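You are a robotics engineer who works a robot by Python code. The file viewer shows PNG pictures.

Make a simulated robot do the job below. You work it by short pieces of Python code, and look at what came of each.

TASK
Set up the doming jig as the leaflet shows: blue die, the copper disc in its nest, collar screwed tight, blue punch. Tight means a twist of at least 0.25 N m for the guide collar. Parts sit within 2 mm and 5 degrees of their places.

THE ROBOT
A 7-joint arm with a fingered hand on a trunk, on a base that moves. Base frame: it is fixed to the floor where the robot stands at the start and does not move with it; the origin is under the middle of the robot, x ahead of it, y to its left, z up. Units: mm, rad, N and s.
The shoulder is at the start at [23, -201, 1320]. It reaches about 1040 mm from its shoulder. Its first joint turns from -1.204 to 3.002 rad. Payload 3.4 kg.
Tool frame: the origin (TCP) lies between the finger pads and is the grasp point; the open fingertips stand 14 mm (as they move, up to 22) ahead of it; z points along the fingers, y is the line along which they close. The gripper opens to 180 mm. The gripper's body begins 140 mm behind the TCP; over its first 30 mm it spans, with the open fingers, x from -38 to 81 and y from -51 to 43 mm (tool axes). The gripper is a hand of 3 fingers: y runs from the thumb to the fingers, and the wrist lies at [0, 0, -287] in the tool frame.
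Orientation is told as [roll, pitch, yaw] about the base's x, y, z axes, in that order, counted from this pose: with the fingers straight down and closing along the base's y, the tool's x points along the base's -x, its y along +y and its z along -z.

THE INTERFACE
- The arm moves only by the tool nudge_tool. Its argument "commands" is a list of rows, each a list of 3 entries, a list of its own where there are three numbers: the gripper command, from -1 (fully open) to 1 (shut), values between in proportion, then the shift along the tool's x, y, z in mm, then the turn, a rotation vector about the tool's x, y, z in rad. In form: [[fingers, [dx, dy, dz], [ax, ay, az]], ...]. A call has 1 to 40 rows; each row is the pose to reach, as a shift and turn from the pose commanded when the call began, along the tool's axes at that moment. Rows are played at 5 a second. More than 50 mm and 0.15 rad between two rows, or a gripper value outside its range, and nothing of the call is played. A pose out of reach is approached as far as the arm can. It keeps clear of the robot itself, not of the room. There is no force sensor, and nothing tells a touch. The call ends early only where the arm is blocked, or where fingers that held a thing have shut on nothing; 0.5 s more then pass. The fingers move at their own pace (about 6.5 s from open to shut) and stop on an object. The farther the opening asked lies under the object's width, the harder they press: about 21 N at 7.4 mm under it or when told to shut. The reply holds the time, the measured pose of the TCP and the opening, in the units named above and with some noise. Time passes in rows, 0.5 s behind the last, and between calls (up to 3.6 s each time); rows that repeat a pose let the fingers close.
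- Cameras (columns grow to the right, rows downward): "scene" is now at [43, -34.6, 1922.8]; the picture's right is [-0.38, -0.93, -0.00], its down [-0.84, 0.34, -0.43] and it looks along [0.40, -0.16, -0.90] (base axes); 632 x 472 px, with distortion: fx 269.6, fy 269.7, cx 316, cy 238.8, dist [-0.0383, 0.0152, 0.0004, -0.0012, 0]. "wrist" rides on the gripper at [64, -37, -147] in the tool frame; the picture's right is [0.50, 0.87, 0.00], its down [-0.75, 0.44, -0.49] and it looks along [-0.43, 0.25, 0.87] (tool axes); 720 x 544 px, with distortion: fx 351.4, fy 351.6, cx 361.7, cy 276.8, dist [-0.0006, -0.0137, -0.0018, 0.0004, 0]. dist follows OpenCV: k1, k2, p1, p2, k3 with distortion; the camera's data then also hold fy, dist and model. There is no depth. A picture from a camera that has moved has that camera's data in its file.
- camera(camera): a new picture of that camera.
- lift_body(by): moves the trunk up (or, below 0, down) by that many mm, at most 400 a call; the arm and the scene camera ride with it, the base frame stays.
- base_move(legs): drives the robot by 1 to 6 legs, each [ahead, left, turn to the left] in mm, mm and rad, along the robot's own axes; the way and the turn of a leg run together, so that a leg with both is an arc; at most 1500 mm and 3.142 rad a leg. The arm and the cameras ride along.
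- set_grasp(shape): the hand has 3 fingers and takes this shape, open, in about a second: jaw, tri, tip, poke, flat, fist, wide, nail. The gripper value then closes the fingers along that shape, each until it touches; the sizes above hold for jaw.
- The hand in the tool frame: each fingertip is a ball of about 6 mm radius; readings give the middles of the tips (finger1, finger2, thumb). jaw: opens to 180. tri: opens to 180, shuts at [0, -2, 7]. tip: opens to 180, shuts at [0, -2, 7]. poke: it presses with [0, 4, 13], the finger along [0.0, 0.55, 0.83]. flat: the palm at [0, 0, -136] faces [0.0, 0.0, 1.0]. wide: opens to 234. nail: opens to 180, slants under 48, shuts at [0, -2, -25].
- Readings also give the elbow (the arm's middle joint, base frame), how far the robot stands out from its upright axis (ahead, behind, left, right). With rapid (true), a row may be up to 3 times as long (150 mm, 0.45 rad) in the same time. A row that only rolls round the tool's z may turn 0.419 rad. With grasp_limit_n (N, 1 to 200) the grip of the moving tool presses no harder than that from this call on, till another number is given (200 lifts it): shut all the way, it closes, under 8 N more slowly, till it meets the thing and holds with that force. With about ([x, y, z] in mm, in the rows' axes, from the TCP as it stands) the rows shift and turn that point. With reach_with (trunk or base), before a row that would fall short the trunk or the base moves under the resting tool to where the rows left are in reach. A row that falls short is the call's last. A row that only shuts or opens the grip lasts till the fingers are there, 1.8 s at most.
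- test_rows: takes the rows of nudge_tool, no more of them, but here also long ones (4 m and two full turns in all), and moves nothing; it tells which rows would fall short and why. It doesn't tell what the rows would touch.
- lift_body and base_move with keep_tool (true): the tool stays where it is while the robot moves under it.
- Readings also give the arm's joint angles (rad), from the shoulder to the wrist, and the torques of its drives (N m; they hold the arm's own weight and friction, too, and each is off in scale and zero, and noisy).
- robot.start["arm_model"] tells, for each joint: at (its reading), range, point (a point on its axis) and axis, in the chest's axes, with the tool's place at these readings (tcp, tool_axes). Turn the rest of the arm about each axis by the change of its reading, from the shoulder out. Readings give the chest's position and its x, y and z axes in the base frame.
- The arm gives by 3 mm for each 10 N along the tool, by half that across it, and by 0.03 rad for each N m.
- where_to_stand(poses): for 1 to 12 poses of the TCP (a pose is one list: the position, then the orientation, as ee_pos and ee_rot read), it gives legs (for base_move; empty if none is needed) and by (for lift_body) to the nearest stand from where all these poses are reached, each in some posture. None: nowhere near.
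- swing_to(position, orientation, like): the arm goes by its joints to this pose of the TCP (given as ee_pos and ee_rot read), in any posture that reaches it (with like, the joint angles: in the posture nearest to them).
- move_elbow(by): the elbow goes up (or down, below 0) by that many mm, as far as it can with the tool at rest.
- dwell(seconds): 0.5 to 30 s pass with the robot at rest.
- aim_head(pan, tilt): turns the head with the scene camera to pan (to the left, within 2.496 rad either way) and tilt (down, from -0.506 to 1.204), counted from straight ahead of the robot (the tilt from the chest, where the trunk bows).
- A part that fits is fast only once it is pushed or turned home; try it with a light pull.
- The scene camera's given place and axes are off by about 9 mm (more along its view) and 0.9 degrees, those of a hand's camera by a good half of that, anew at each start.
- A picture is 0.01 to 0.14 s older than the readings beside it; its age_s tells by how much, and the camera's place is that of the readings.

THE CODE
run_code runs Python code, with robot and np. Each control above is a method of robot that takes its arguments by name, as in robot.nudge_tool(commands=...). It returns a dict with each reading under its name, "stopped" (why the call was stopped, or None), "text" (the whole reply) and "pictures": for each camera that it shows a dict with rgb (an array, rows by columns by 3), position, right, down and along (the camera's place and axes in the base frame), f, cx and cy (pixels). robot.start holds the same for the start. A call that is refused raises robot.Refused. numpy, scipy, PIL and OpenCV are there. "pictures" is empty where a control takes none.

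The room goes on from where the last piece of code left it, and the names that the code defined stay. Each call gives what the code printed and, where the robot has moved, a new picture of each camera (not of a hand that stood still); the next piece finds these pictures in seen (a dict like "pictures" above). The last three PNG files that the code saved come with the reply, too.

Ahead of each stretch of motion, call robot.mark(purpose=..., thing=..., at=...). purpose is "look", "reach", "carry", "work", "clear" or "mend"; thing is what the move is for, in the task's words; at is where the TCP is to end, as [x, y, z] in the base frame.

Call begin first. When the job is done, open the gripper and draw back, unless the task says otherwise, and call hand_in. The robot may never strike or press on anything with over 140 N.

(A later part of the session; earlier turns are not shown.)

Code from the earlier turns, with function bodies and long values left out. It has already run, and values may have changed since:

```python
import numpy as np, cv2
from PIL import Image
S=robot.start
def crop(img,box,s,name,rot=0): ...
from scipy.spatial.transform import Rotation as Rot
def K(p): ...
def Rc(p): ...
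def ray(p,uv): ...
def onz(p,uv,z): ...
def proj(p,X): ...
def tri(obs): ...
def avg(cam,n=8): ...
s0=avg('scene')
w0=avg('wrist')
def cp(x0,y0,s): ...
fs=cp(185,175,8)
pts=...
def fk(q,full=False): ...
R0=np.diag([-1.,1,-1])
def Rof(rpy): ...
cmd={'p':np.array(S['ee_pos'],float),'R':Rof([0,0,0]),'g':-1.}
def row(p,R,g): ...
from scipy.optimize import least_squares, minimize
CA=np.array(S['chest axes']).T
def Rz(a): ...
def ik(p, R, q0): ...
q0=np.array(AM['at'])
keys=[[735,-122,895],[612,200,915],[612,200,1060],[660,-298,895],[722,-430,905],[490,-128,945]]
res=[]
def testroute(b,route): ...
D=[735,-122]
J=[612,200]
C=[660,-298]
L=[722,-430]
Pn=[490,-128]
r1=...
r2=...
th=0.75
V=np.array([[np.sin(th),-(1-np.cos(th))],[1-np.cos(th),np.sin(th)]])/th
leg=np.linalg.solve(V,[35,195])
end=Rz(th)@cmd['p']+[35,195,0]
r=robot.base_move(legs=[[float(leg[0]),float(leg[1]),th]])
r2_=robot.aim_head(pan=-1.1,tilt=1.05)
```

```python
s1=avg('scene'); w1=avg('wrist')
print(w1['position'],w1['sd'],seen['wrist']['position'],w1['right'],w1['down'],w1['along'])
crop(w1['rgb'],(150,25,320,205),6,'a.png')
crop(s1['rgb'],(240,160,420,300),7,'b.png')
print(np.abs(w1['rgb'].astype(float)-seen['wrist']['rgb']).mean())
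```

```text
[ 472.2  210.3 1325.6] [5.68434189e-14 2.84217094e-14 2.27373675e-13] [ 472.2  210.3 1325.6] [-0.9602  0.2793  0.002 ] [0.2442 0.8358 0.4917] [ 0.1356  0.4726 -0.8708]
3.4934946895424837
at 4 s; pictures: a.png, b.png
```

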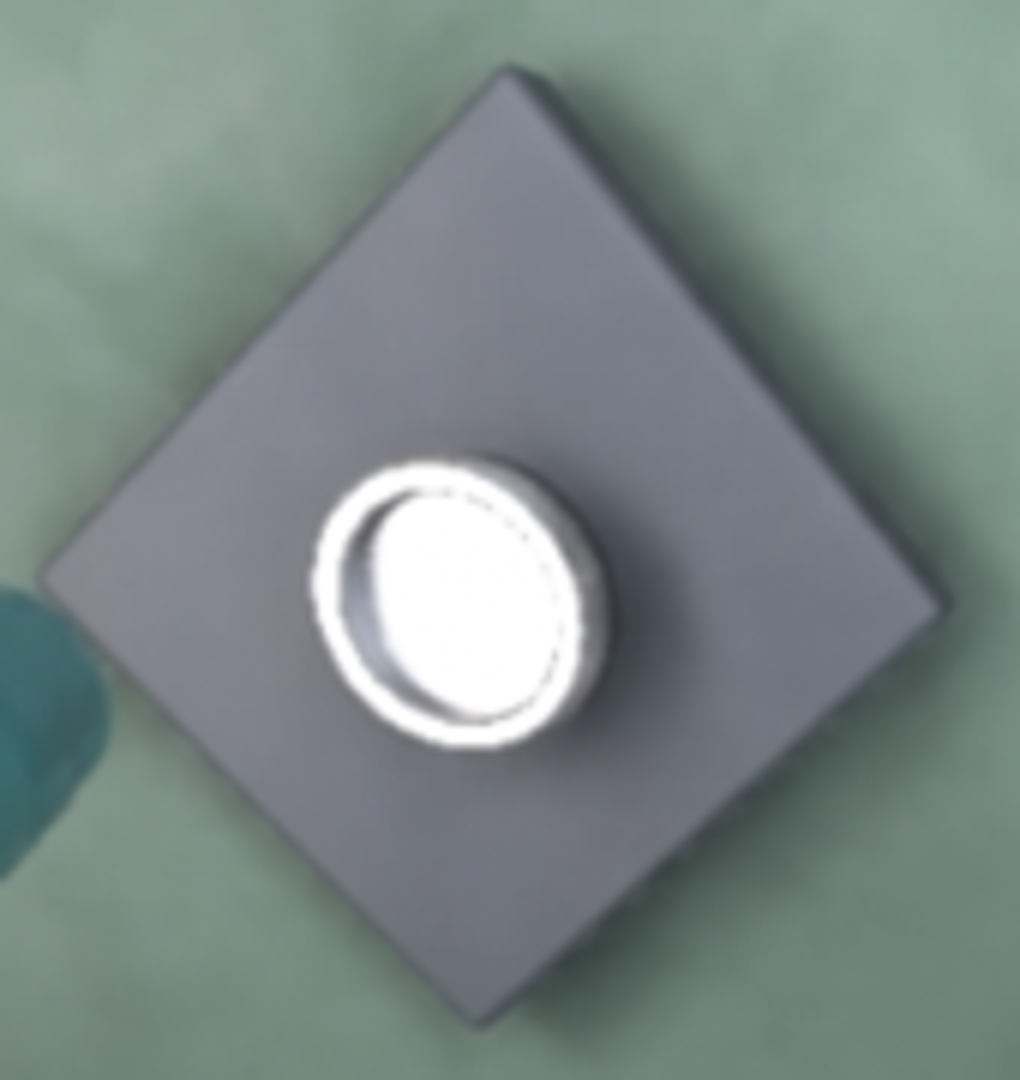

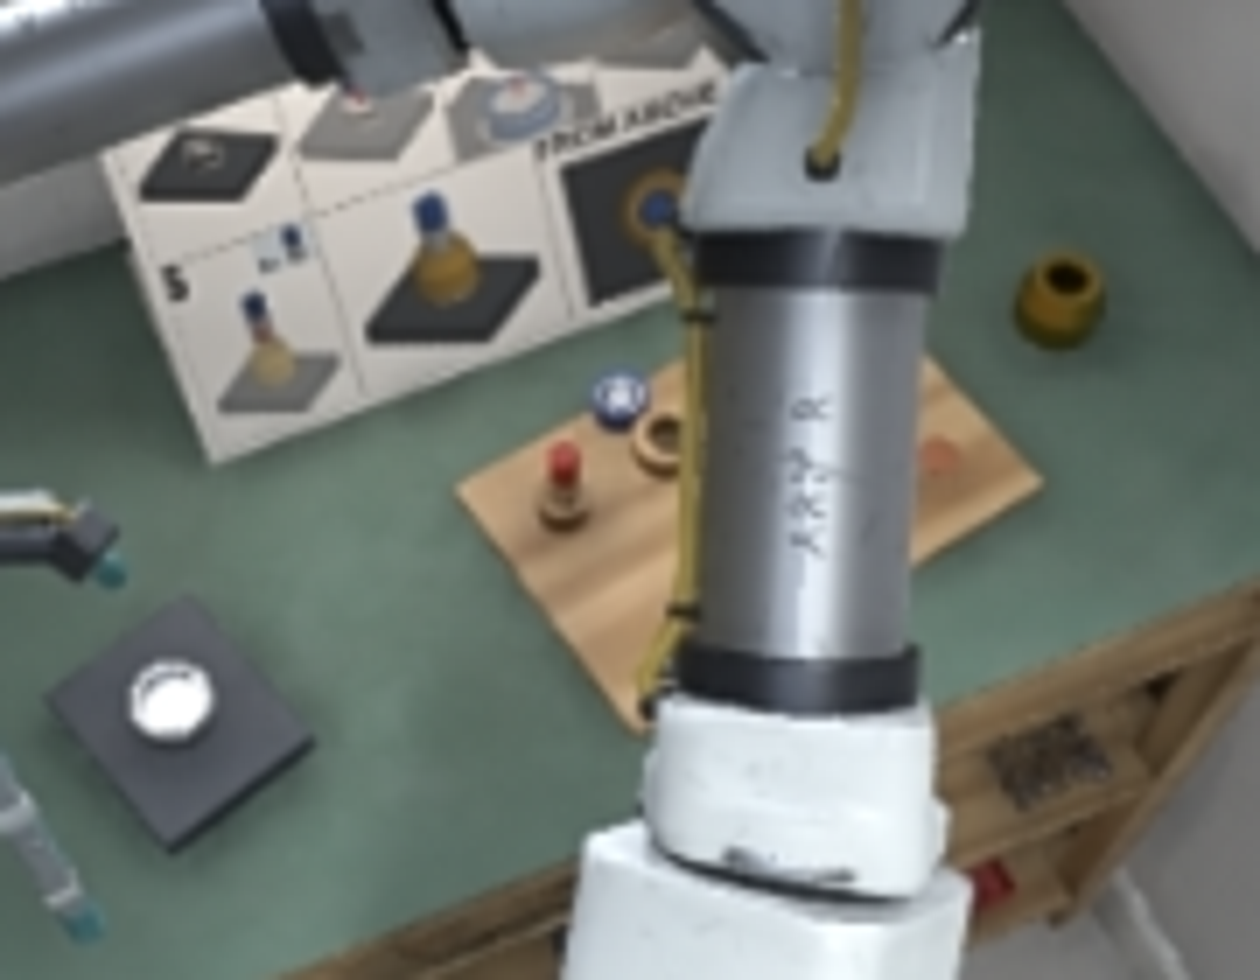

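```python
fa=cp(150,25,6); fb=cp(240,160,7); fj=cp(470,355,9)
views={'w0':w0,'s0':s0,'w1':w1,'s1':s1}
obs={k:{'w0':a,'s0':b} for k,(a,b) in pts.items()}
obs['boss'].update(w0=fj(541,553),w1=fa(447,605),s1=fb(169,697))
obs['p1'].update(w0=fj(890,252),w1=fa(480,1029),s1=fb(172,846))
obs['p2'].update(w0=fj(630,692),w1=fa(38,578),s1=fb(46,700))
obs['p3'].update(w0=fj(135,650),w1=fa(508,63),s1=fb(185,592))
obs['p4'].update(w0=fj(347,201),w1=fa(945,605),s1=fb(313,735))
obs['collar']={'w0':cp(105,260,12)(350,560),'s1':fb(1067,278)}
obs['bluedie']['s1']=fb(620,396);obs['redpunch']['s1']=fb(563,452);obs['disc']['s1']=fb(938,455);obs['b2']['s1']=fb(453,490);obs['b3']['s1']=fb(1043,481)
obs['leafL']={'s0':fs(279,309),'s1':fb(214,464),'w1':np.array([71.5,113])}
obs['tblBL']={'w0':np.array([517.5,526.5]),'w1':np.array([131,378.])}
def corr(p,e):
    q=dict(p);R=Rc(p);q['position']=np.array(p['position'])+R@e[:3];R2=R@Rot.from_rotvec(e[3:6]).as_matrix()
    q['right'],q['down'],q['along']=R2.T;return q
names=list(obs);X0=np.array([tri([(views[v],u) for v,u in obs[k].items()])[0] for k in names])
def f(x):
    ew,es=x[:6],x[6:12];X=x[12:].reshape(-1,3);r=[ew[:3]/3,ew[3:]/.006,es[:3]/6,es[3:]/.01]
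    vs={v:corr(p,ew if v[0]=='w' else es) for v,p in views.items()}
    for k,Xk in zip(names,X):
        for v,u in obs[k].items(): r.append((proj(vs[v],Xk)[0]-u)/.4)
    z=lambda k:X[names.index(k),2]
    r.append([z('b1')-z('b2'),z('b1')-z('b3'),z('b1')-z('b4'),z('p1')-z('p2'),z('p1')-z('p3'),z('p1')-z('p4')])
    return np.concatenate(r)
sol=least_squares(f,np.r_[np.zeros(12),X0.ravel()],x_scale='jac',loss='soft_l1')
print(sol.x[:12].round(4),np.sqrt(np.mean(sol.fun**2)))
for k,X in zip(names,sol.x[12:].reshape(-1,3)): print(k,X.round(1))
ew=sol.x[:6].copy(); es=sol.x[6:12].copy()
```

```text
[ 1.54980e+00  5.98600e-01  1.29480e+00  5.20000e-03  1.80000e-02
  4.60000e-03  2.15160e+00 -1.05735e+01 -2.74600e-01 -1.13000e-02
 -1.35000e-02  1.09000e-02] 31.2532623667229
bluedie [ 733.  -112.5  910.6]
holder [ 694.1 -130.6  910.2]
reddie [ 598.9 -164.9  913.6]
bluepunch [ 487.8 -118.9  948.5]
redpunch [676.  -53.  954.1]
disc [ 625.5 -291.3  900.5]
b1 [514.  -43.8 888.5]
b2 [714.5   8.4 888.5]
b3 [ 590.5 -349.9  888.6]
b4 [ 789.3 -298.8  888.4]
boss [613.6 213.9 922.6]
p1 [582.4 316.8 866.3]
p2 [608.7 207.4 958.8]
p3 [604.4 129.2 868. ]
p4 [617.5 222.3 824.1]
leaf [ 815.7 -266.   888.1]
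collar [ 709.8 -419.6  924.6]
leafL [795.6 151.6 872.8]
tblBL [961.4 530.  881.7]
at 4 s; pictures: none, as the robot has not moved
```

```python
obs['p1']['w1']=fa(945,605);obs['p2']['w1']=fa(480,1029);obs['p3']['w1']=fa(38,578);obs['p4']['w1']=fa(508,63)
X0=np.array([tri([(views[v],u) for v,u in obs[k].items()])[0] for k in names])
sol=least_squares(f,np.r_[np.zeros(12),X0.ravel()],x_scale='jac',loss='soft_l1')
print(sol.x[:12].round(4),np.sqrt(np.mean(sol.fun**2)))
for k,X in zip(names,sol.x[12:].reshape(-1,3)): print(k,X.round(1))
ew=sol.x[:6].copy(); es=sol.x[6:12].copy()
P=dict(zip(names,sol.x[12:].reshape(-1,3)))
sa,sb=corr(s0,es),corr(s1,es)
print('sill',tri([(sa,np.array([97,108.])),(sb,np.array([191,120.]))]),tri([(sa,np.array([302,44.])),(sb,np.array([379,69.]))]))
for z in (1000,1050,1100): print('leaf top',onz(sa,(185,149),z).round(),onz(sa,(284,113),z).round())
```

```text
[ 4.4900e-02 -1.5600e-01  9.1640e-01 -1.0000e-03  1.3100e-02  8.0000e-04
 -1.2987e+00 -2.0615e+00 -2.1665e+00 -1.0000e-04 -1.1700e-02  1.0500e-02] 0.4585432382989892
bluedie [ 739.7 -113.3  910.3]
holder [ 701.6 -131.2  908.4]
reddie [ 605.9 -165.7  910.3]
bluepunch [ 493.1 -119.1  944.6]
redpunch [681.9 -53.3 953.4]
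disc [ 632.2 -293.7  898.7]
b1 [518.7 -44.7 887. ]
b2 [721.4   8.6 887.1]
b3 [ 596.7 -352.9  887. ]
b4 [ 798.9 -301.1  886.8]
boss [618.6 214.5 921.6]
p1 [538.1 240.  899.5]
p2 [656.6 289.  899.8]
p3 [697.2 189.5 899.5]
p4 [579.1 141.2 899.1]
leaf [ 824.9 -267.9  887.3]
collar [ 716.7 -422.9  924.6]
leafL [802.8 152.1 871.6]
tblBL [970.6 534.5 882.1]
sill (array([ 823.78136054,  272.75219118, 1457.30141831]), [array([0.2, 0.5]), array([-0.1, -0.4])]) (array([ 857.16907208, -315.52983873, 1462.68111587]), [array([-0. , -0.4]), array([-0. ,  0.4])])
leaf top [1114.  197. 1000.] [1151. -301. 1000.]
leaf top [1057.  185. 1050.] [1091. -287. 1050.]
leaf top [ 999.  172. 1100.] [1031. -272. 1100.]
at 4 s; pictures: none, as the robot has not moved
```

```python
cmd={'p':np.array([493.4,281.,1177.8]),'R':Rof([0,0,0.765]),'g':-1.,'e':np.array([0,0,0.765])}
LOG=[];VW={'w0':(w0,S),'w1':(w1,r2_)}
def gw(w): return float(np.clip(1-w/90.,-1,1))
def plan(wps,e=None,g=None,v=180.,blend=40.,n=None,gspan=(0,1),espan=(0,1),wv=0.6):
    P_=[cmd['p']]+[np.array(w,float) for w in wps]
    pts_=[P_[0]]
    for i in range(1,len(P_)-1):
        a,b,c=P_[i-1],P_[i],P_[i+1];la,lc=np.linalg.norm(b-a),np.linalg.norm(c-b)
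        ra=min(blend,la*.5);rc=min(blend*1.5,lc*.5)
        A=b+(a-b)*ra/la;C_=b+(c-b)*rc/lc
        for t in np.linspace(0,1,15): pts_.append((1-t)**2*A+2*t*(1-t)*b+t*t*C_)
    pts_.append(P_[-1]);pts_=np.array(pts_)
    s=np.r_[0,np.cumsum(np.linalg.norm(np.diff(pts_,axis=0),axis=1)+1e-9)]
    e0=cmd['e'];e1=e0 if e is None else (np.array([e0[0],e0[1],e]) if np.isscalar(e) else np.array(e,float))
    g1=cmd['g'] if g is None else g
    if n is None: n=int(np.ceil(max(s[-1]/v*5*1.3,np.abs(e1-e0).max()/wv*5*1.3/(espan[1]-espan[0]),2)))
    def prof(t,a=.25):
        t=np.clip(t,0,1);vm=1/(1-a)
        return np.where(t<a,vm*t*t/(2*a),np.where(t>1-a,1-vm*(1-t)**2/(2*a),vm*(t-a/2)))
    out=[]
    for k in range(1,n+1):
        t=k/n;u=float(prof(t));p=np.array([np.interp(u*s[-1],s,pts_[:,j]) for j in range(3)])
        ue=float(prof((t-espan[0])/(espan[1]-espan[0])));ug=np.clip((t-gspan[0])/(gspan[1]-gspan[0]),0,1)
        out.append((p,e0+(e1-e0)*ue,cmd['g']+(g1-cmd['g'])*ug))
    return out
def rowsof(pl): return [row(p,Rof(e),g) for p,e,g in pl]
def test(pl): return robot.test_rows(commands=rowsof(pl))['text']
def play(pl,check=True,**kw):
    global last
    if check:
        t=test(pl)
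        if not t.startswith('every'): print('NOT PLAYED',t); return None
    r=robot.nudge_tool(commands=rowsof(pl),**kw);last=r
    p,e,g=pl[-1];cmd.update(p=np.array(p,float),e=np.array(e,float),R=Rof(e),g=g)
    LOG.append((dict(cmd),{k:v for k,v in r.items() if k!='pictures'}))
    if r['stopped']: print('STOPPED',r['text'])
    print('t',r['time'],'pos',r['ee_pos'],'rot',r['ee_rot'],'d',(np.array(r['ee_pos'])-p).round(1),'w',r['width'],'\n tips',r['fingertips'],'\n q',r['joint angles'],'\n tau',r['joint torques'],'elbow',r['elbow'],'chest',r['chest position'])
    return r
def hold(g=None,n=1): return [(cmd['p'].copy(),cmd['e'].copy(),cmd['g'] if g is None else g)]*n
def snap(name,n=6):
    p=avg('wrist',n);VW[name]=(p,last);return p
robot.mark(purpose='reach',thing='blue die',at=[738,-113,1000])
pl=plan([[700,-90,1050],[738,-113,1000]],e=-0.05,g=gw(56),n=22,gspan=(0,.95))
play(pl); w2=snap('w2')
```

```text
t 10.1 pos [733.5, -113.5, 1001.1] rot [0.005, 0.004, -0.051] d [-4.5 -0.5  1.1] w 56.4 
 tips [[30.0, 16.6, 6.7], [-29.5, 17.3, 7.1], [0.2, -34.2, 6.8]] 
 q [0.581, 1.909, -1.058, 1.4, -1.189, 1.187, 1.887] 
 tau [5.39, 20.47, 9.36, -0.49, 0.84, -0.05, 0.02] elbow [412.8, -228.6, 1415.9] chest [40.1, 190.7, 1318.6]
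at 10 s; pictures: scene, wrist
```

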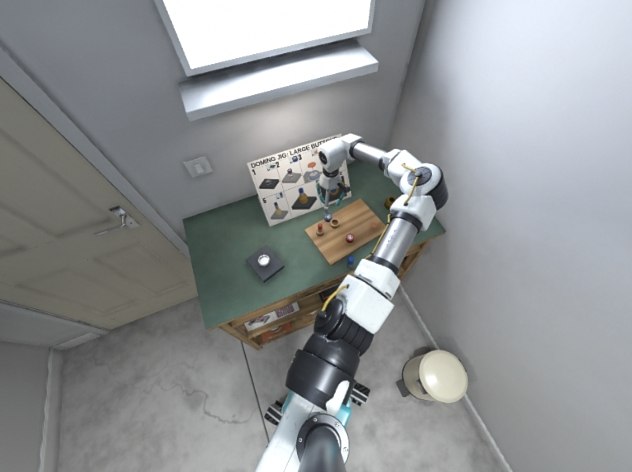

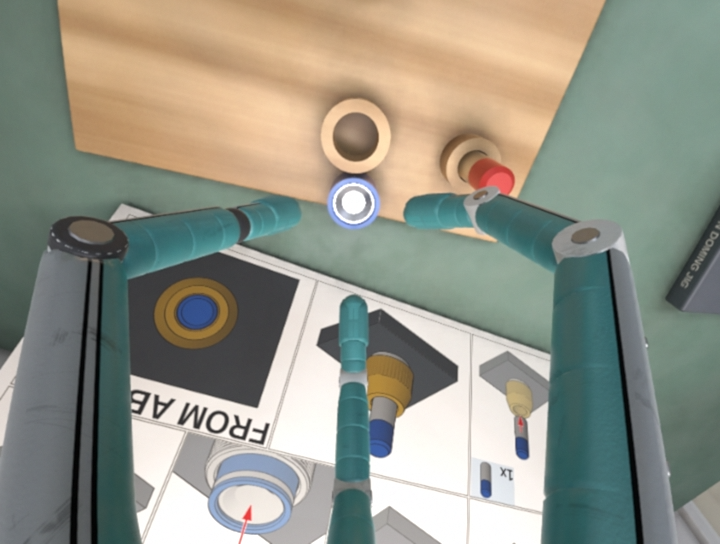

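```python
crop(w2['rgb'],(230,85,530,335),4,'a.png')
crop(w2['rgb'],(130,270,560,544),3,'b.png',180)
crop(w2['rgb'],(314,165,394,240),12,'c.png')
```

```text
at 10 s; pictures: a.png, b.png, c.png
```

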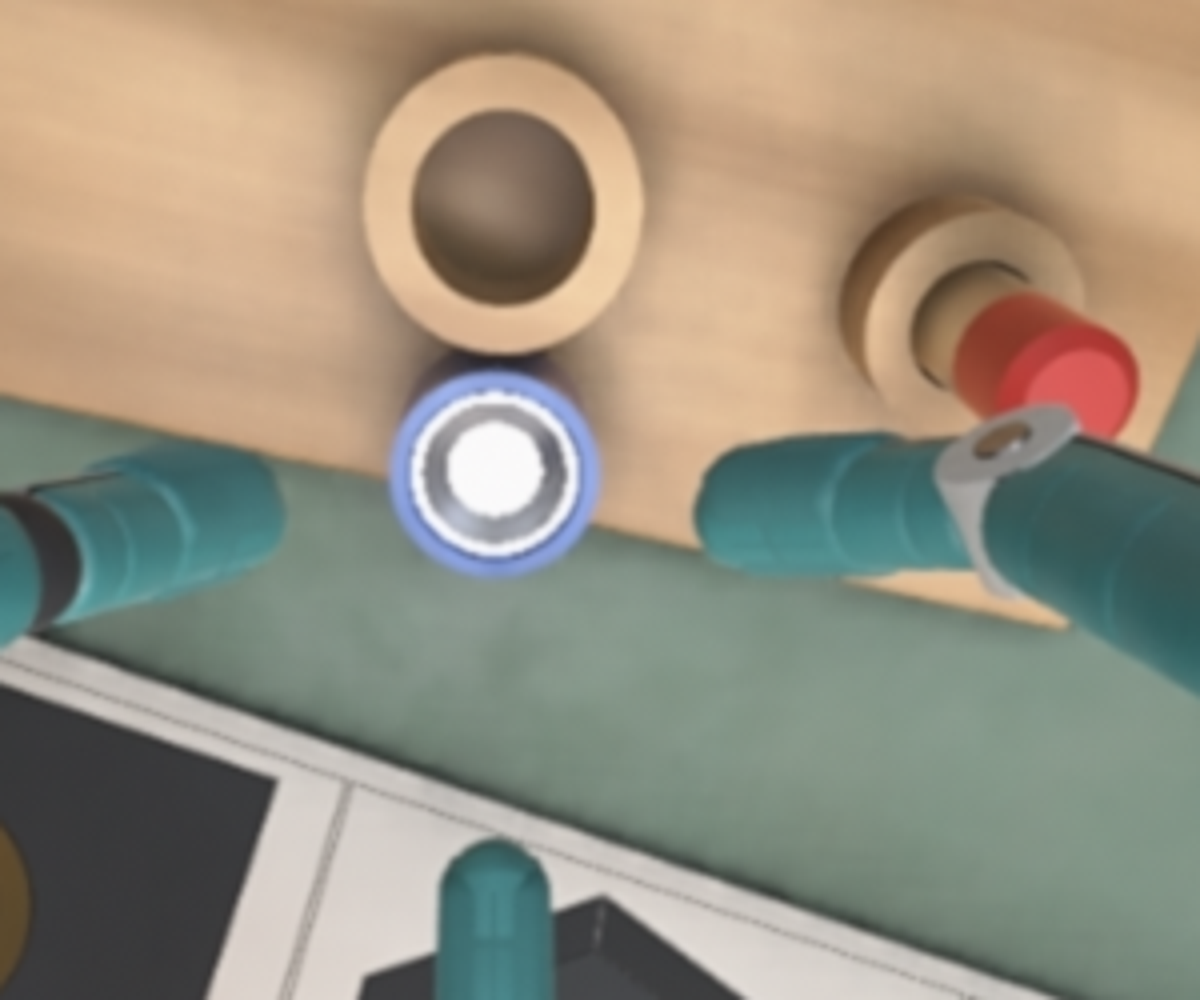

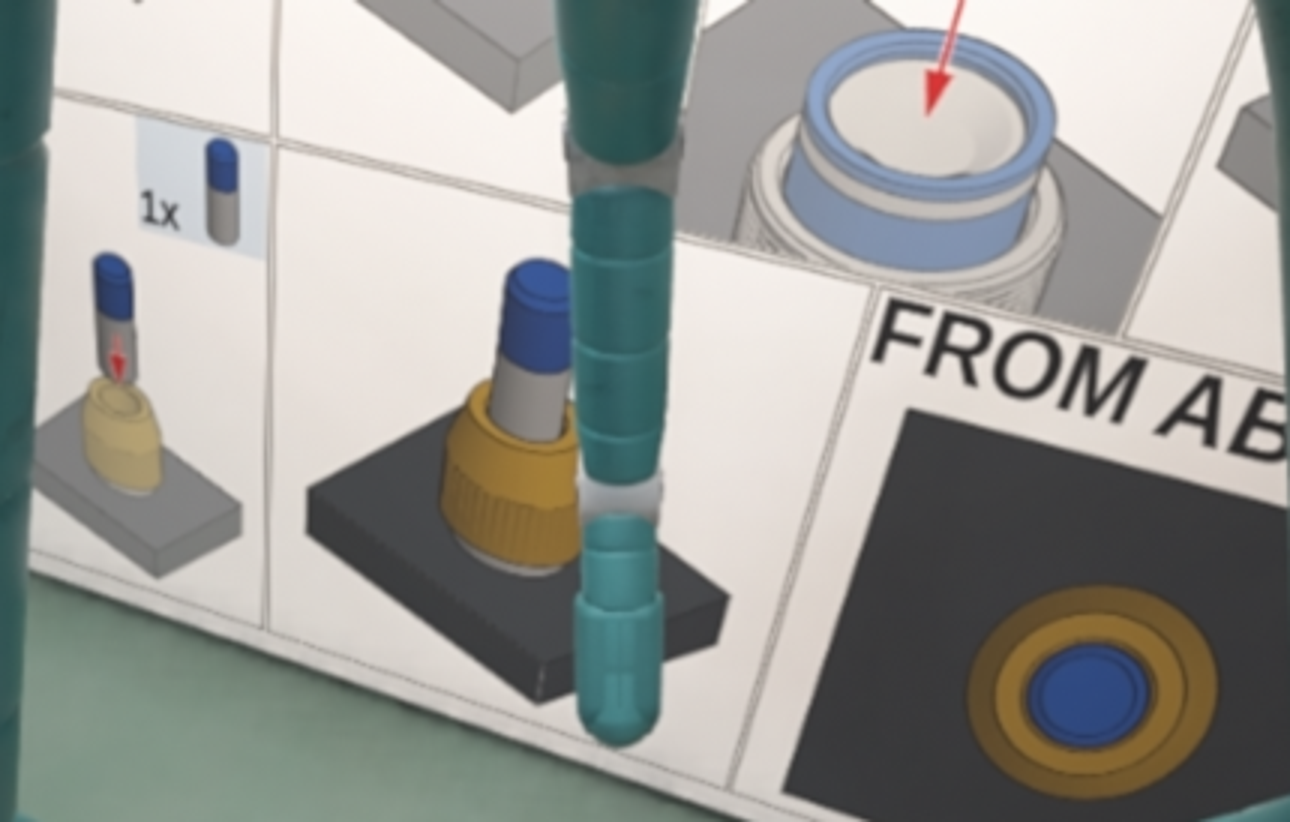

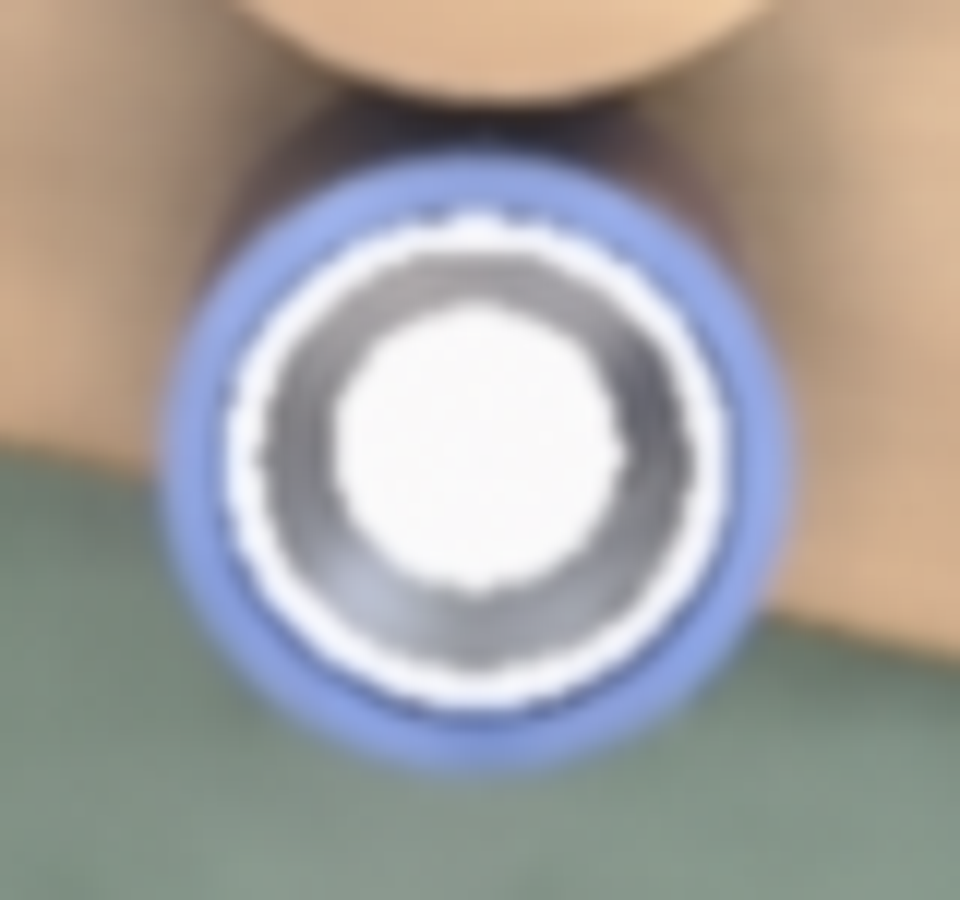

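```python
f2=cp(230,85,4)
views['w2']=w2
obs['bluedie']['w2']=cp(314,165,12)(477,464);obs['holder']['w2']=f2(503,207);obs['redpunch']['w2']=f2(1074,397);obs['b2']['w2']=f2(1068,628)
obs['b4']['w2']=np.array([75.5,148.5]);obs['leaf']['w2']=np.array([121.5,203])
def toolT(r):
    return np.array(r['ee_pos']),Rof(r['ee_rot'])
for n_,(p,r) in VW.items():
    t,R=toolT(r);print(n_,(R.T@(p['position']-t)).round(2),(R.T@Rc(p)).T.round(4).tolist())
CAMp=np.mean([toolT(r)[1].T@(p['position']-toolT(r)[0]) for p,r in VW.values()],0)
CAMR=Rot.from_matrix([toolT(r)[1].T@Rc(p) for p,r in VW.values()]).mean().as_matrix()
def toolcam(e=None):
    q=dict(w0);q['position']=CAMp;q['right'],q['down'],q['along']=CAMR.T
    return q if e is None else corr(q,e)
for e in (None,ew):
    print(proj(toolcam(e),last['fingertips']).round(1).tolist(),proj(toolcam(e),S['fingertips']).round(1).tolist())
print(f2(760,510),f2(495,888),f2(222,510))
def f(x,show=False):
    ew,es=x[:6],x[6:12];od=x[12:15];pv=x[15:15+6*len(views)].reshape(-1,6);X=x[15+6*len(views):].reshape(-1,3)
    r=[ew[:3]/3,ew[3:]/.006,es[:3]/6,es[3:]/.01,od/[3,3,.005],(pv/[.4,.4,.4,.001,.001,.001]).ravel()]
    vs={v:corr(p,(ew if v[0]=='w' else es)+pv[i]) for i,(v,p) in enumerate(views.items())}
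    for k,Xk in zip(names,X):
        for v,u in obs[k].items():
            Y=Rz(od[2])@Xk+[od[0],od[1],0] if v[1]=='0' else Xk
            r.append((proj(vs[v],Y)[0]-u)/.4)
            if show and np.abs(r[-1]).max()>1.5: print(k,v,r[-1]*.4)
    z=lambda k:X[names.index(k),2]
    r.append([z('b1')-z('b2'),z('b1')-z('b3'),z('b1')-z('b4'),z('p1')-z('p2'),z('p1')-z('p3'),z('p1')-z('p4')])
    r.append([(proj(toolcam(ew),VW['w2'][1]['fingertips'][1])[0,0]-f2(495,888)[0])/.6])
    return np.concatenate(r)
x0=np.r_[np.zeros(15+6*len(views)),np.array([P[k] for k in names]).ravel()]
sol=least_squares(f,x0,x_scale='jac',loss='soft_l1');f(sol.x,True)
np.set_printoptions(suppress=True,linewidth=160)
print(sol.x[:15].round(4),np.sqrt(np.mean(sol.fun**2)))
P=dict(zip(names,sol.x[15+6*len(views):].reshape(-1,3)))
for k in P: print(k,P[k].round(1))
ew=sol.x[:6].copy(); es=sol.x[6:12].copy()
print(proj(toolcam(ew),last['fingertips']).round(1).tolist())
```

```text
w0 [  62.24  -36.94 -146.7 ] [[0.5004, 0.8658, 0.0001], [-0.7538, 0.4357, -0.4918], [-0.4258, 0.246, 0.8707]]
w1 [  64.4   -36.08 -147.81] [[0.501, 0.8655, 0.0002], [-0.7536, 0.4363, -0.4916], [-0.4255, 0.2461, 0.8708]]
w2 [  63.44  -37.22 -147.14] [[0.5016, 0.8651, 0.0008], [-0.7525, 0.4368, -0.4929], [-0.4267, 0.2466, 0.8701]]
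[[426.0, 217.2], [362.3, 309.8], [297.8, 217.8]] [[561.4, 148.3], [360.5, 391.2], [163.4, 148.3]]
[[421.5, 216.9], [357.6, 309.9], [292.5, 217.3]] [[556.5, 148.3], [356.0, 391.5], [155.8, 146.7]]
[419.5 212. ] [353.25 306.5 ] [285. 212.]
[ 2.4172 -0.3797 -0.0435  0.0011  0.013   0.0026 -0.5584 -1.1084 -0.2057 -0.0013 -0.0114  0.0119  0.5052 -0.8159  0.0007] 0.43928017526113006
bluedie [ 734.6 -113.1  912.3]
holder [ 695.6 -131.3  911.6]
reddie [ 601.3 -164.9  912.5]
bluepunch [ 489.2 -118.3  947. ]
redpunch [676.1 -53.5 956.5]
disc [ 627.2 -292.3  900.9]
b1 [515.3 -43.9 888.4]
b2 [717.1   7.9 888.5]
b3 [ 592.3 -351.3  888.5]
b4 [ 794.6 -300.6  888.2]
boss [615.  213.5 923.4]
p1 [534.8 239.  901.6]
p2 [652.9 287.5 901.7]
p3 [693.2 188.4 901.4]
p4 [575.5 140.5 901.2]
leaf [ 822.5 -266.6  885.2]
collar [ 711.4 -421.2  926.3]
leafL [798.  151.  874.1]
tblBL [966.5 532.  882.6]
[[415.9, 218.4], [353.3, 311.0], [287.7, 219.1]]
at 10 s; pictures: none, as the robot has not moved
```

```python
tc=toolcam(ew)
def onplane(p,uv,n,d=0):
    r_=ray(p,uv);o=np.array(p['position']);return o+r_*(d-n@o)/(n@r_)
u1=np.array([np.cos(np.pi/6),np.sin(np.pi/6),0]);n1=np.array([np.sin(np.pi/6),-np.cos(np.pi/6),0])
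for nm,uv,d in [('tip',f2(755,512),0),('padend',f2(880,503),0),('j3 cap',f2(1003,438),8),('j2 cap',(585,235),10),('j2 cap',(585,235),12)]:
    X=onplane(tc,uv,n1,d);print(nm,round(X@u1,1),round(X[2],1))
def circ(c,r,n=72,R=np.eye(3)):
    a=np.linspace(0,2*np.pi,n,endpoint=False);return np.array(c)+r*np.c_[np.cos(a),np.sin(a),0*a]@R.T
def sph(p,c,r):
    v=np.array(c)-p['position'];v/=np.linalg.norm(v);a=np.cross(v,[1,0,0]);a/=np.linalg.norm(a)
    return circ(c,r,36,np.c_[a,np.cross(v,a),v])
def over(img,box,s,name,curves):
    im=np.array(Image.fromarray(img).crop(box).resize((int((box[2]-box[0])*s),int((box[3]-box[1])*s)),Image.BICUBIC))
    cols=[(255,0,0),(0,255,0),(255,255,0),(255,0,255),(0,255,255),(255,128,0)]
    for i,c in enumerate(curves):
        for u in np.atleast_2d(c): cv2.circle(im,(int(round((u[0]+.5-box[0])*s)),int(round((u[1]+.5-box[1])*s))),1,cols[i%6],-1)
    Image.fromarray(im).save(name)
over(w2['rgb'],(240,175,470,335),5,'a.png',[proj(tc,sph(tc,t,6.5)) for t in last['fingertips']])
over(w1['rgb'],(100,110,620,420),2.6,'b.png',[proj(tc,sph(tc,t,6.5)) for t in S['fingertips']])
c1=corr(w1,ew);B=onz(c1,fa(447,605),923.4)
over(w1['rgb'],(190,90,265,160),12,'c.png',[proj(c1,circ(B,22.5)),proj(c1,circ(B,18.6)),proj(c1,circ(B-[0,0,10],18.6))])
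```

```text
tip 36.3 13.5
padend 48.7 -1.5
j3 cap 59.7 -19.9
j2 cap 68.4 -73.4
j2 cap 67.3 -76.2
at 10 s; pictures: a.png, b.png, c.png
```

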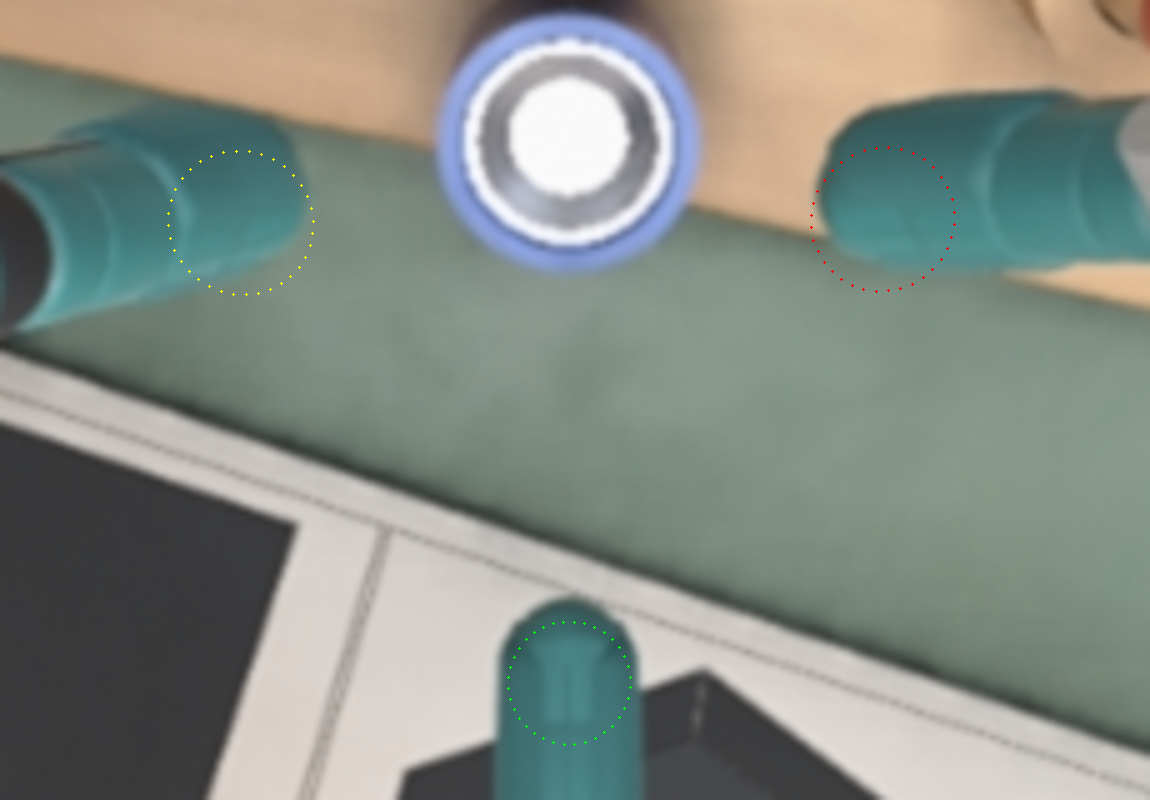

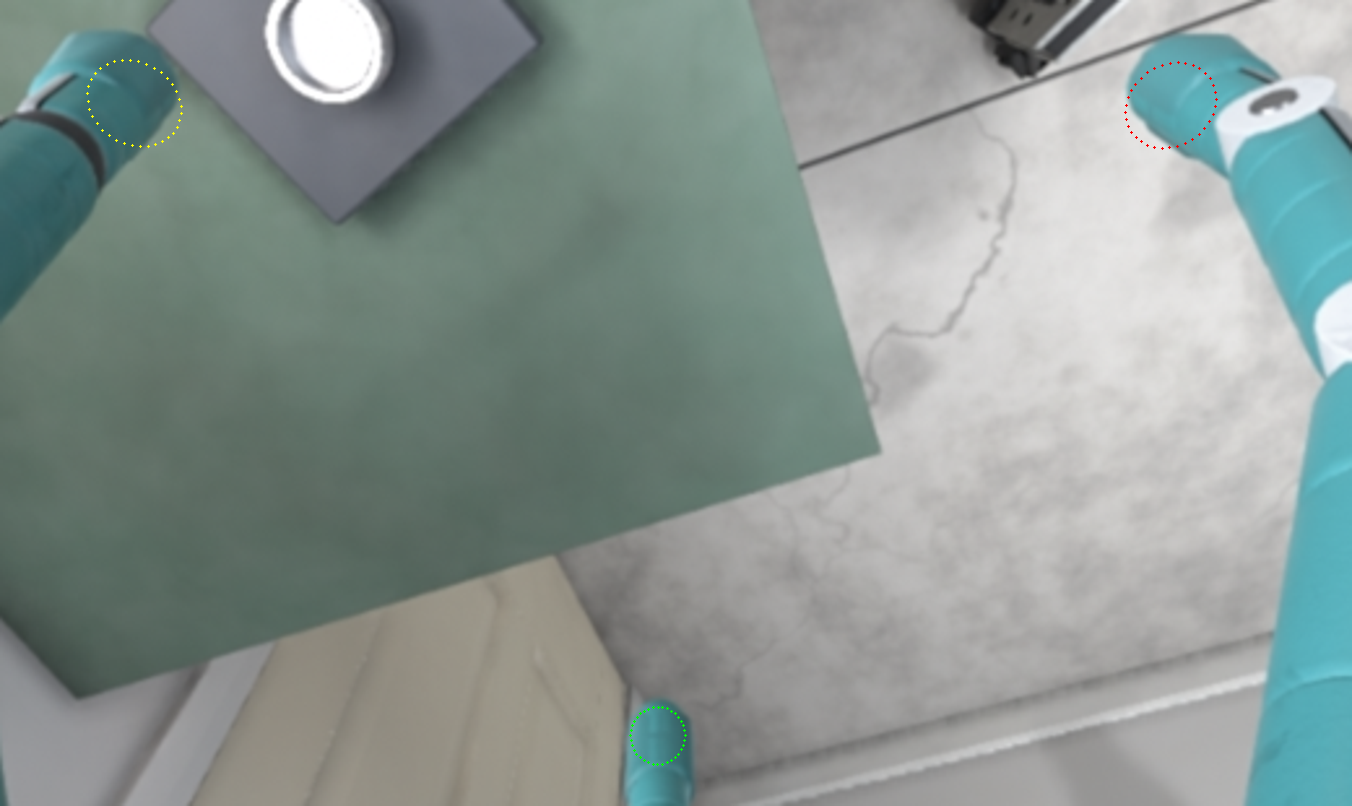

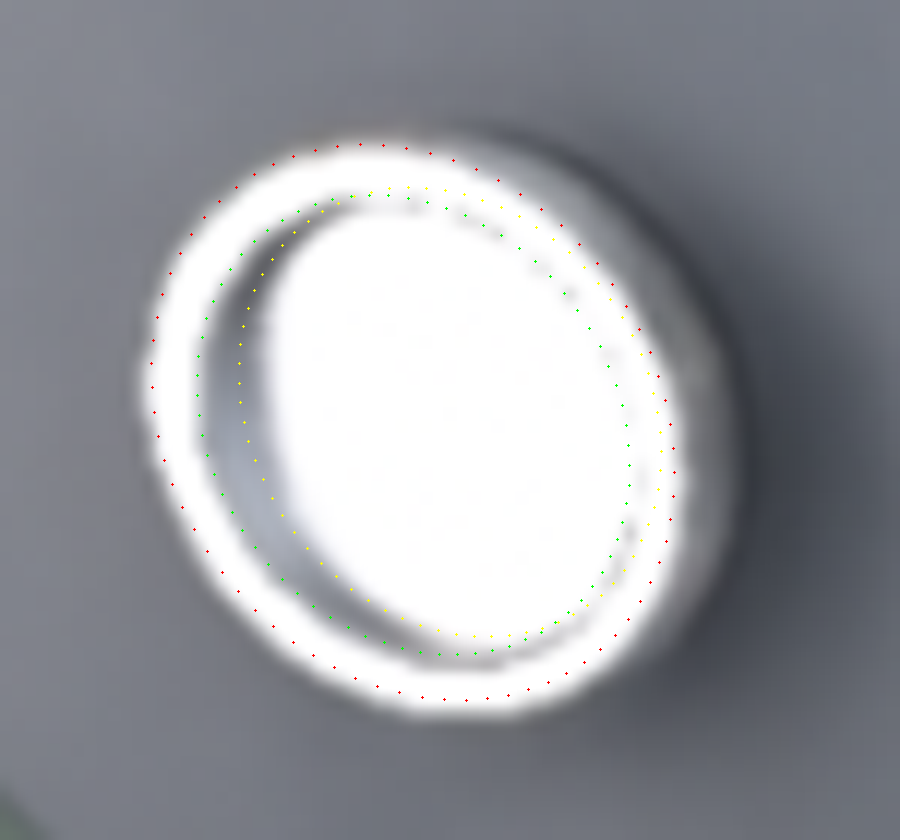

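```python
from scipy.ndimage import map_coordinates,gaussian_filter1d
def edges(img,U,N,w=3.,sign=0,ch=None):
    I=img.astype(float); t=np.arange(-w-1,w+1.01,.1); out=[];st=[]
    for u,n in zip(U,N):
        q=u[None]+t[:,None]*n[None]
        pr=np.stack([map_coordinates(I[...,c],[q[:,1],q[:,0]],order=1,mode='nearest') for c in range(3)],1)
        d=gaussian_filter1d(pr,6,axis=0,order=1,mode='nearest')*10
        g=np.linalg.norm(d,axis=1) if ch is None else d@np.array(ch,float)
        g[:10]=g[-10:]=-1e9;i=np.argmax(g);out.append(q[i]);st.append(g[i])
    return np.array(out),np.array(st)
FE=[]
for img,tips,spec in [(w2['rgb'],VW['w2'][1]['fingertips'],[((419,212),100,225,16),((353.3,306.5),185,355,14),((285.5,212.5),-45,70,16)]),
                      (w1['rgb'],S['fingertips'],[((553,145),130,230,18),((352.6,391),185,355,12),((148,144),-35,40,19)])]:
    for tip,(c,a0,a1,rr) in zip(tips,spec):
        a=np.radians(np.linspace(a0,a1,9));N=np.c_[np.cos(a),np.sin(a)]
        E,st=edges(img,np.array(c)+rr*N,N,3.5);FE.append((np.array(tip),E))
def rays(p,U):
    n=cv2.undistortPointsIter(np.array(U,float)[None],K(p),np.array(p['dist']),None,None,(3,50,1e-9)).reshape(-1,2)
    d=np.c_[n,np.ones(len(n))]@Rc(p).T;return d/np.linalg.norm(d,axis=1)[:,None]
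def tipres(ew,rho,dr):
    tc=toolcam(ew);r=[]
    for tip,E in FE:
        c=tip+dr*np.r_[tip[:2]/np.linalg.norm(tip[:2]),0]
        r.append(np.linalg.norm(np.cross(rays(tc,E),c-tc['position']),axis=1)-rho)
    return np.concatenate(r)
def f3(x): return np.r_[f(x[2:]),tipres(x[2:8],x[0],x[1])/.4,x[1]/1.]
sol=least_squares(f3,np.r_[7,0,sol.x],x_scale='jac',loss='soft_l1');x=sol.x
print(x[:17].round(4),tipres(x[2:8],x[0],x[1]).round(1))
P=dict(zip(names,x[17+6*len(views):].reshape(-1,3)))
for k in P: print(k,P[k].round(1))
ew=x[2:8].copy();es=x[8:14].copy();tc=toolcam(ew);print(tc['position'],CAMp)
over(w2['rgb'],(240,175,470,335),5,'a.png',[proj(tc,sph(tc,t,x[0])) for t in last['fingertips']]+[E for t,E in FE[:3]])
def tool_of(p):
    R=Rc(p)@CAMR.T;return p['position']-R@CAMp,R
t,R=tool_of(w2);print(t,R.T@(P['bluedie']-t))
```

```text
[ 7.4731  1.5466  2.4186  2.4643  0.2755  0.003   0.0128  0.0018 -1.3658 -1.2907 -1.6757 -0.0004 -0.0122  0.0108  0.9312 -0.4138  0.0006] [ 0.1  0.   0.4 -0.1  0.1 -0.  -0.3 -0.3 -0.3  0.1  0.1 -0.   0.2  0.3  0.4 -0.2 -0.  -0.1  1.5 -0.4 -0.3 -0.1 -0.1 -0.  -0.2  0.  -0.2  0.3 -0.3 -0.   0.1
  0.2  0.2  0.1  0.   0.2 -0.8 -0.3  1.3 -0.9 -0.5 -0.2 -0.3  0.4  0.5  0.9  1.1 -0.2 -0.1 -0.1  0.  -0.  -0.1  0. ]
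bluedie [ 736.7 -111.9  912.1]
holder [ 697.6 -130.3  911.5]
reddie [ 603.1 -164.   912.7]
bluepunch [ 490.7 -117.5  947.4]
redpunch [678.1 -52.1 956.5]
disc [ 629.3 -291.6  900.9]
b1 [516.8 -42.9 888.4]
b2 [718.9   9.3 888.4]
b3 [ 594.4 -350.8  888.5]
b4 [ 797.  -300.1  888.4]
boss [616.6 215.3 922.9]
p1 [536.1 240.7 901.1]
p2 [654.5 289.5 901. ]
p3 [695.  190.1 900.9]
p4 [576.9 141.9 900.9]
leaf [ 824.9 -265.9  885.4]
collar [ 714.  -420.8  926.3]
leafL [799.5 152.7 874.7]
tblBL [969.4 535.4 881.1]
[  62.5980169   -33.51129927 -148.18610954] [  63.36019141  -36.74744341 -147.2142757 ]
[ 733.52700968 -113.922033   1001.08462506] [-3.36560822  1.68588883 89.03313989]
at 10 s; pictures: a.png
```

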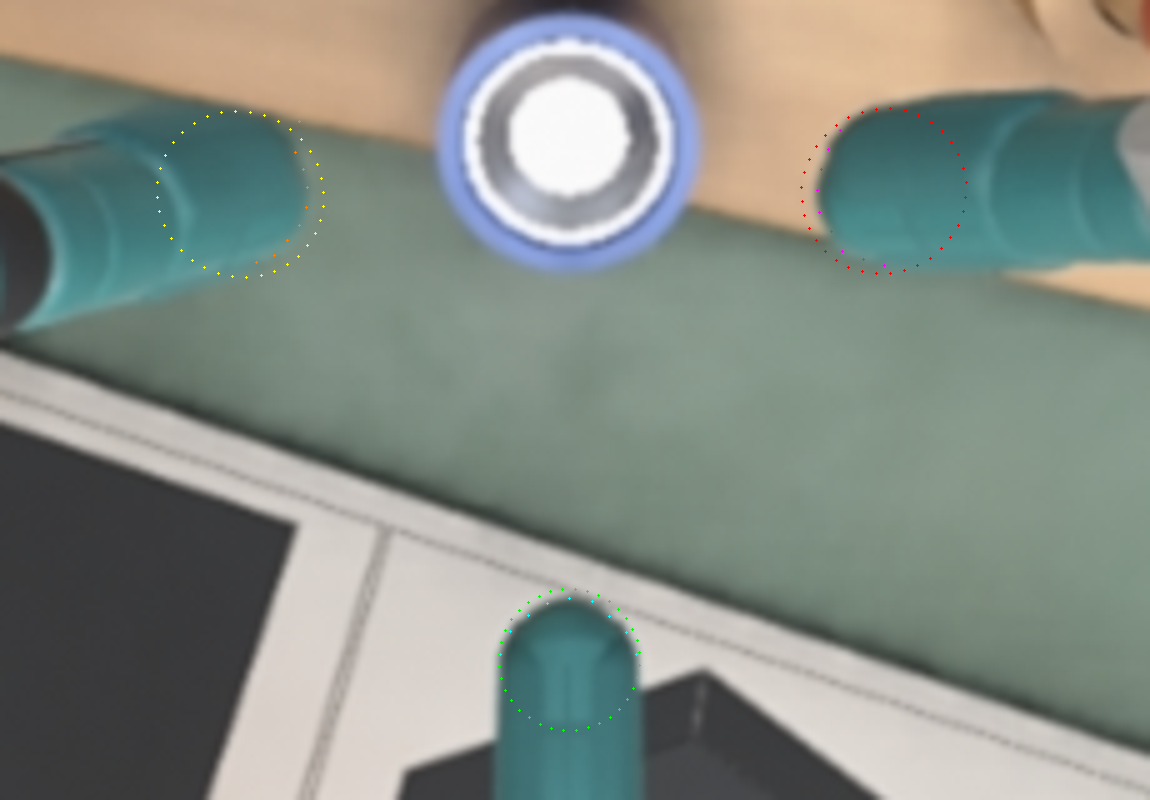

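```python
def meas(name):
    p,r=VW[name];t,R=tool_of(p);return t,R
def eul(R): return Rot.from_matrix(R@R0.T).as_euler('xyz')
t,R=meas('w2');off=t-cmd['p'];print(eul(R))
tgt=np.array([736.7,-111.9,934.])
robot.mark(purpose='reach',thing='blue die',at=[736.7,-111.9,914.])
play(plan([tgt-off],e=[-0.004,-0.003,0.0],g=gw(48),v=90,gspan=(0,.4)));w3=snap('w3')
crop(w3['rgb'],(230,120,600,340),3.2,'a.png')
```

```text
[ 0.00505017  0.0029863  -0.05032257]
t 11.7 pos [737.1, -112.5, 932.0] rot [-0.004, 0.0, -0.002] d [-4.1 -1.5 -0.9] w 46.7 
 tips [[25.6, 14.8, 7.5], [-26.2, 15.5, 6.1], [0.4, -30.7, 7.9]] 
 q [0.545, 1.826, -1.131, 1.367, -1.208, 1.065, 1.843] 
 tau [5.49, 20.86, 8.3, -0.78, 0.71, -0.18, 0.03] elbow [434.6, -220.9, 1387.7] chest [40.4, 190.7, 1318.6]
at 12 s; pictures: scene, wrist, a.png
```

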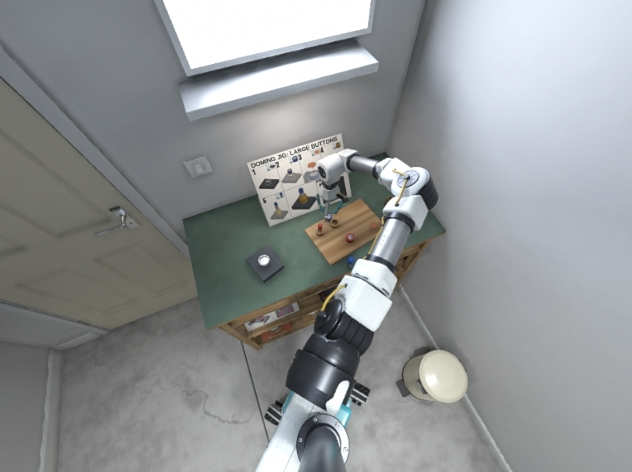

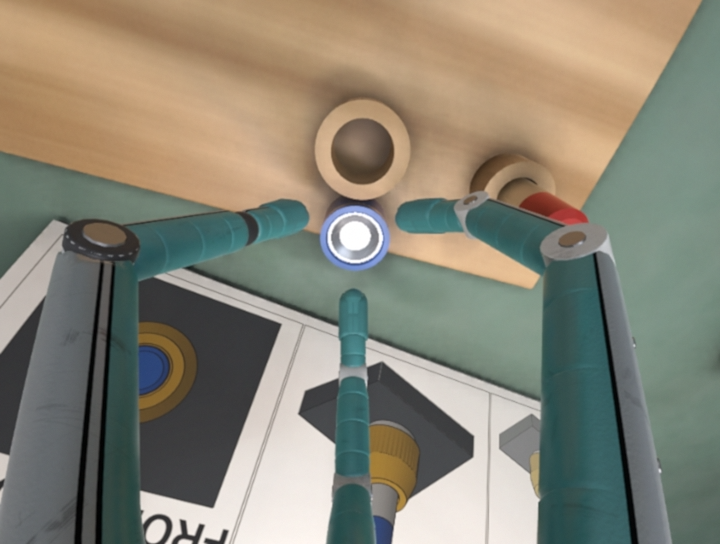

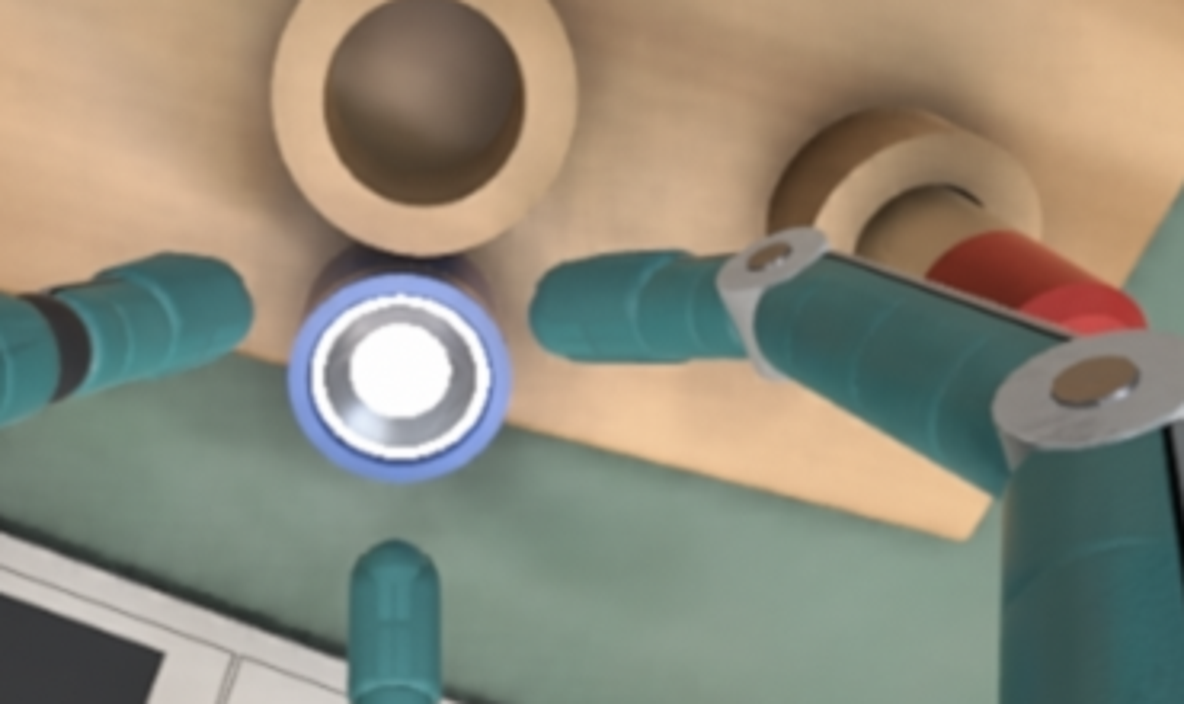

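```python
def cedges(cam,img,c,r,w=3.,ch=None,mask=None,n=72,R=np.eye(3),minst=3):
    U=proj(cam,circ(c,r,n,R));T=np.roll(U,-1,0)-np.roll(U,1,0);N=np.c_[T[:,1],-T[:,0]];N/=np.linalg.norm(N,axis=1)[:,None]
    N*=np.sign(((U-U.mean(0))*N).sum(1))[:,None]
    if mask is not None:
        a=np.degrees(np.arctan2(N[:,1],N[:,0]));m=np.zeros(n,bool)
        for a0,a1 in mask: m|=((a-a0)%360)<=(a1-a0)
        U,N=U[m],N[m]
    E,st=edges(img,U,N,w,ch=ch);return E[st>minst]
def cres(cam,E,c,r,nrm=np.array([0,0,1.])):
    d=rays(cam,E);o=cam['position'];X=o+d*(((np.array(c)-o)@nrm)/(d@nrm))[:,None]
    return np.linalg.norm(X-c,axis=1)-r
def cfit(sets,c,r,fixr=False,fixz=False,nrm=np.array([0,0,1.])):
    def g(x): return np.r_[np.concatenate([cres(cam,E,x[:3],x[3],nrm) for cam,E in sets]),(x[3]-r)*300*fixr,(x[2]-c[2])*300*fixz]
    s=least_squares(g,np.r_[c,r],loss='soft_l1',f_scale=.15);return s.x[:3],s.x[3],np.median(np.abs(s.fun))
def C(n): return corr(VW[n][0],ew)
def I(n): return VW[n][0]['rgb']
for nm,r_ in (('bluedie',18),('holder',14.5),('holder',22)):
    sets=[]
    for n_ in ('w2','w3'):
        c=P[nm];rr=r_
        for it in range(2):
            E=cedges(C(n_),I(n_),c,rr,w=3 if it==0 else 1.5,ch=[.7,0,-1] if nm=='bluedie' else None);c,rr,e=cfit([(C(n_),E)],c,rr,fixz=True)
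        t,R=meas(n_);print(nm,n_,c.round(2),round(rr,2),round(e,2),'tool',(R.T@(c-t)).round(2));sets.append((C(n_),E))
    print('  both',cfit(sets,c,rr))
print(meas('w3')[0],eul(meas('w3')[1]),cmd['p'])
```

```text
bluedie w2 [ 737.37 -111.79  912.05] 18.25 0.06 tool [-4.    1.87 89.03]
bluedie w3 [ 737.56 -110.96  912.05] 18.36 0.04 tool [-1.45  1.92 22.45]
  both (array([ 735.65483594, -112.3099027 ,  917.4736348 ]), np.float64(17.819870394538288), np.float64(0.19435343363550928))
holder w2 [ 698.18 -130.1   911.54] 14.6 0.01 tool [ 34.22 -18.38  89.55]
holder w3 [ 697.96 -129.34  911.54] 14.72 0.04 tool [ 38.06 -16.63  22.93]
  both (array([ 696.91727342, -130.39709676,  920.21297802]), np.float64(14.034454406309681), np.float64(0.22142735575614303))
holder w2 [ 698.2  -130.05  911.54] 22.09 0.05 tool [ 34.2  -18.34  89.55]
holder w3 [ 698.   -129.31  911.54] 22.19 0.04 tool [ 38.03 -16.61  22.93]
  both (array([ 697.31049238, -130.2003305 ,  917.59601714]), np.float64(21.494550616548405), np.float64(0.21670700828303247))
[ 736.03968977 -112.77850621  934.50805702] [-0.0043099  -0.00282127 -0.00455907] [ 741.17299032 -110.977967    932.91537494]
at 12 s; pictures: none, as the robot has not moved
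```

```python
def tl(d): return cmd['p']+cmd['R']@np.array(d,float)
pl=plan([tl([-0.8,1.55,18.7])],e=[-0.002,-0.002,0],n=4)
pl+= [(pl[-1][0],pl[-1][1],gw(24))]*2
play(pl,grasp_limit_n=15);w4=snap('w4')
crop(w4['rgb'],(260,150,460,330),5,'a.png')
```

```text
t 13.9 pos [737.2, -109.4, 913.7] rot [-0.004, 0.0, -0.002] d [-4.8  0.1 -0.5] w 35.0 
 tips [[17.4, 11.1, 6.9], [-17.9, 11.0, 5.9], [0.2, -20.7, 5.9]] 
 q [0.532, 1.796, -1.143, 1.351, -1.215, 1.037, 1.848] 
 tau [6.82, 22.26, 9.2, -0.59, 0.77, -0.08, -0.07] elbow [436.4, -220.4, 1377.4] chest [40.6, 190.6, 1318.6]
at 14 s; pictures: scene, wrist, a.png
```

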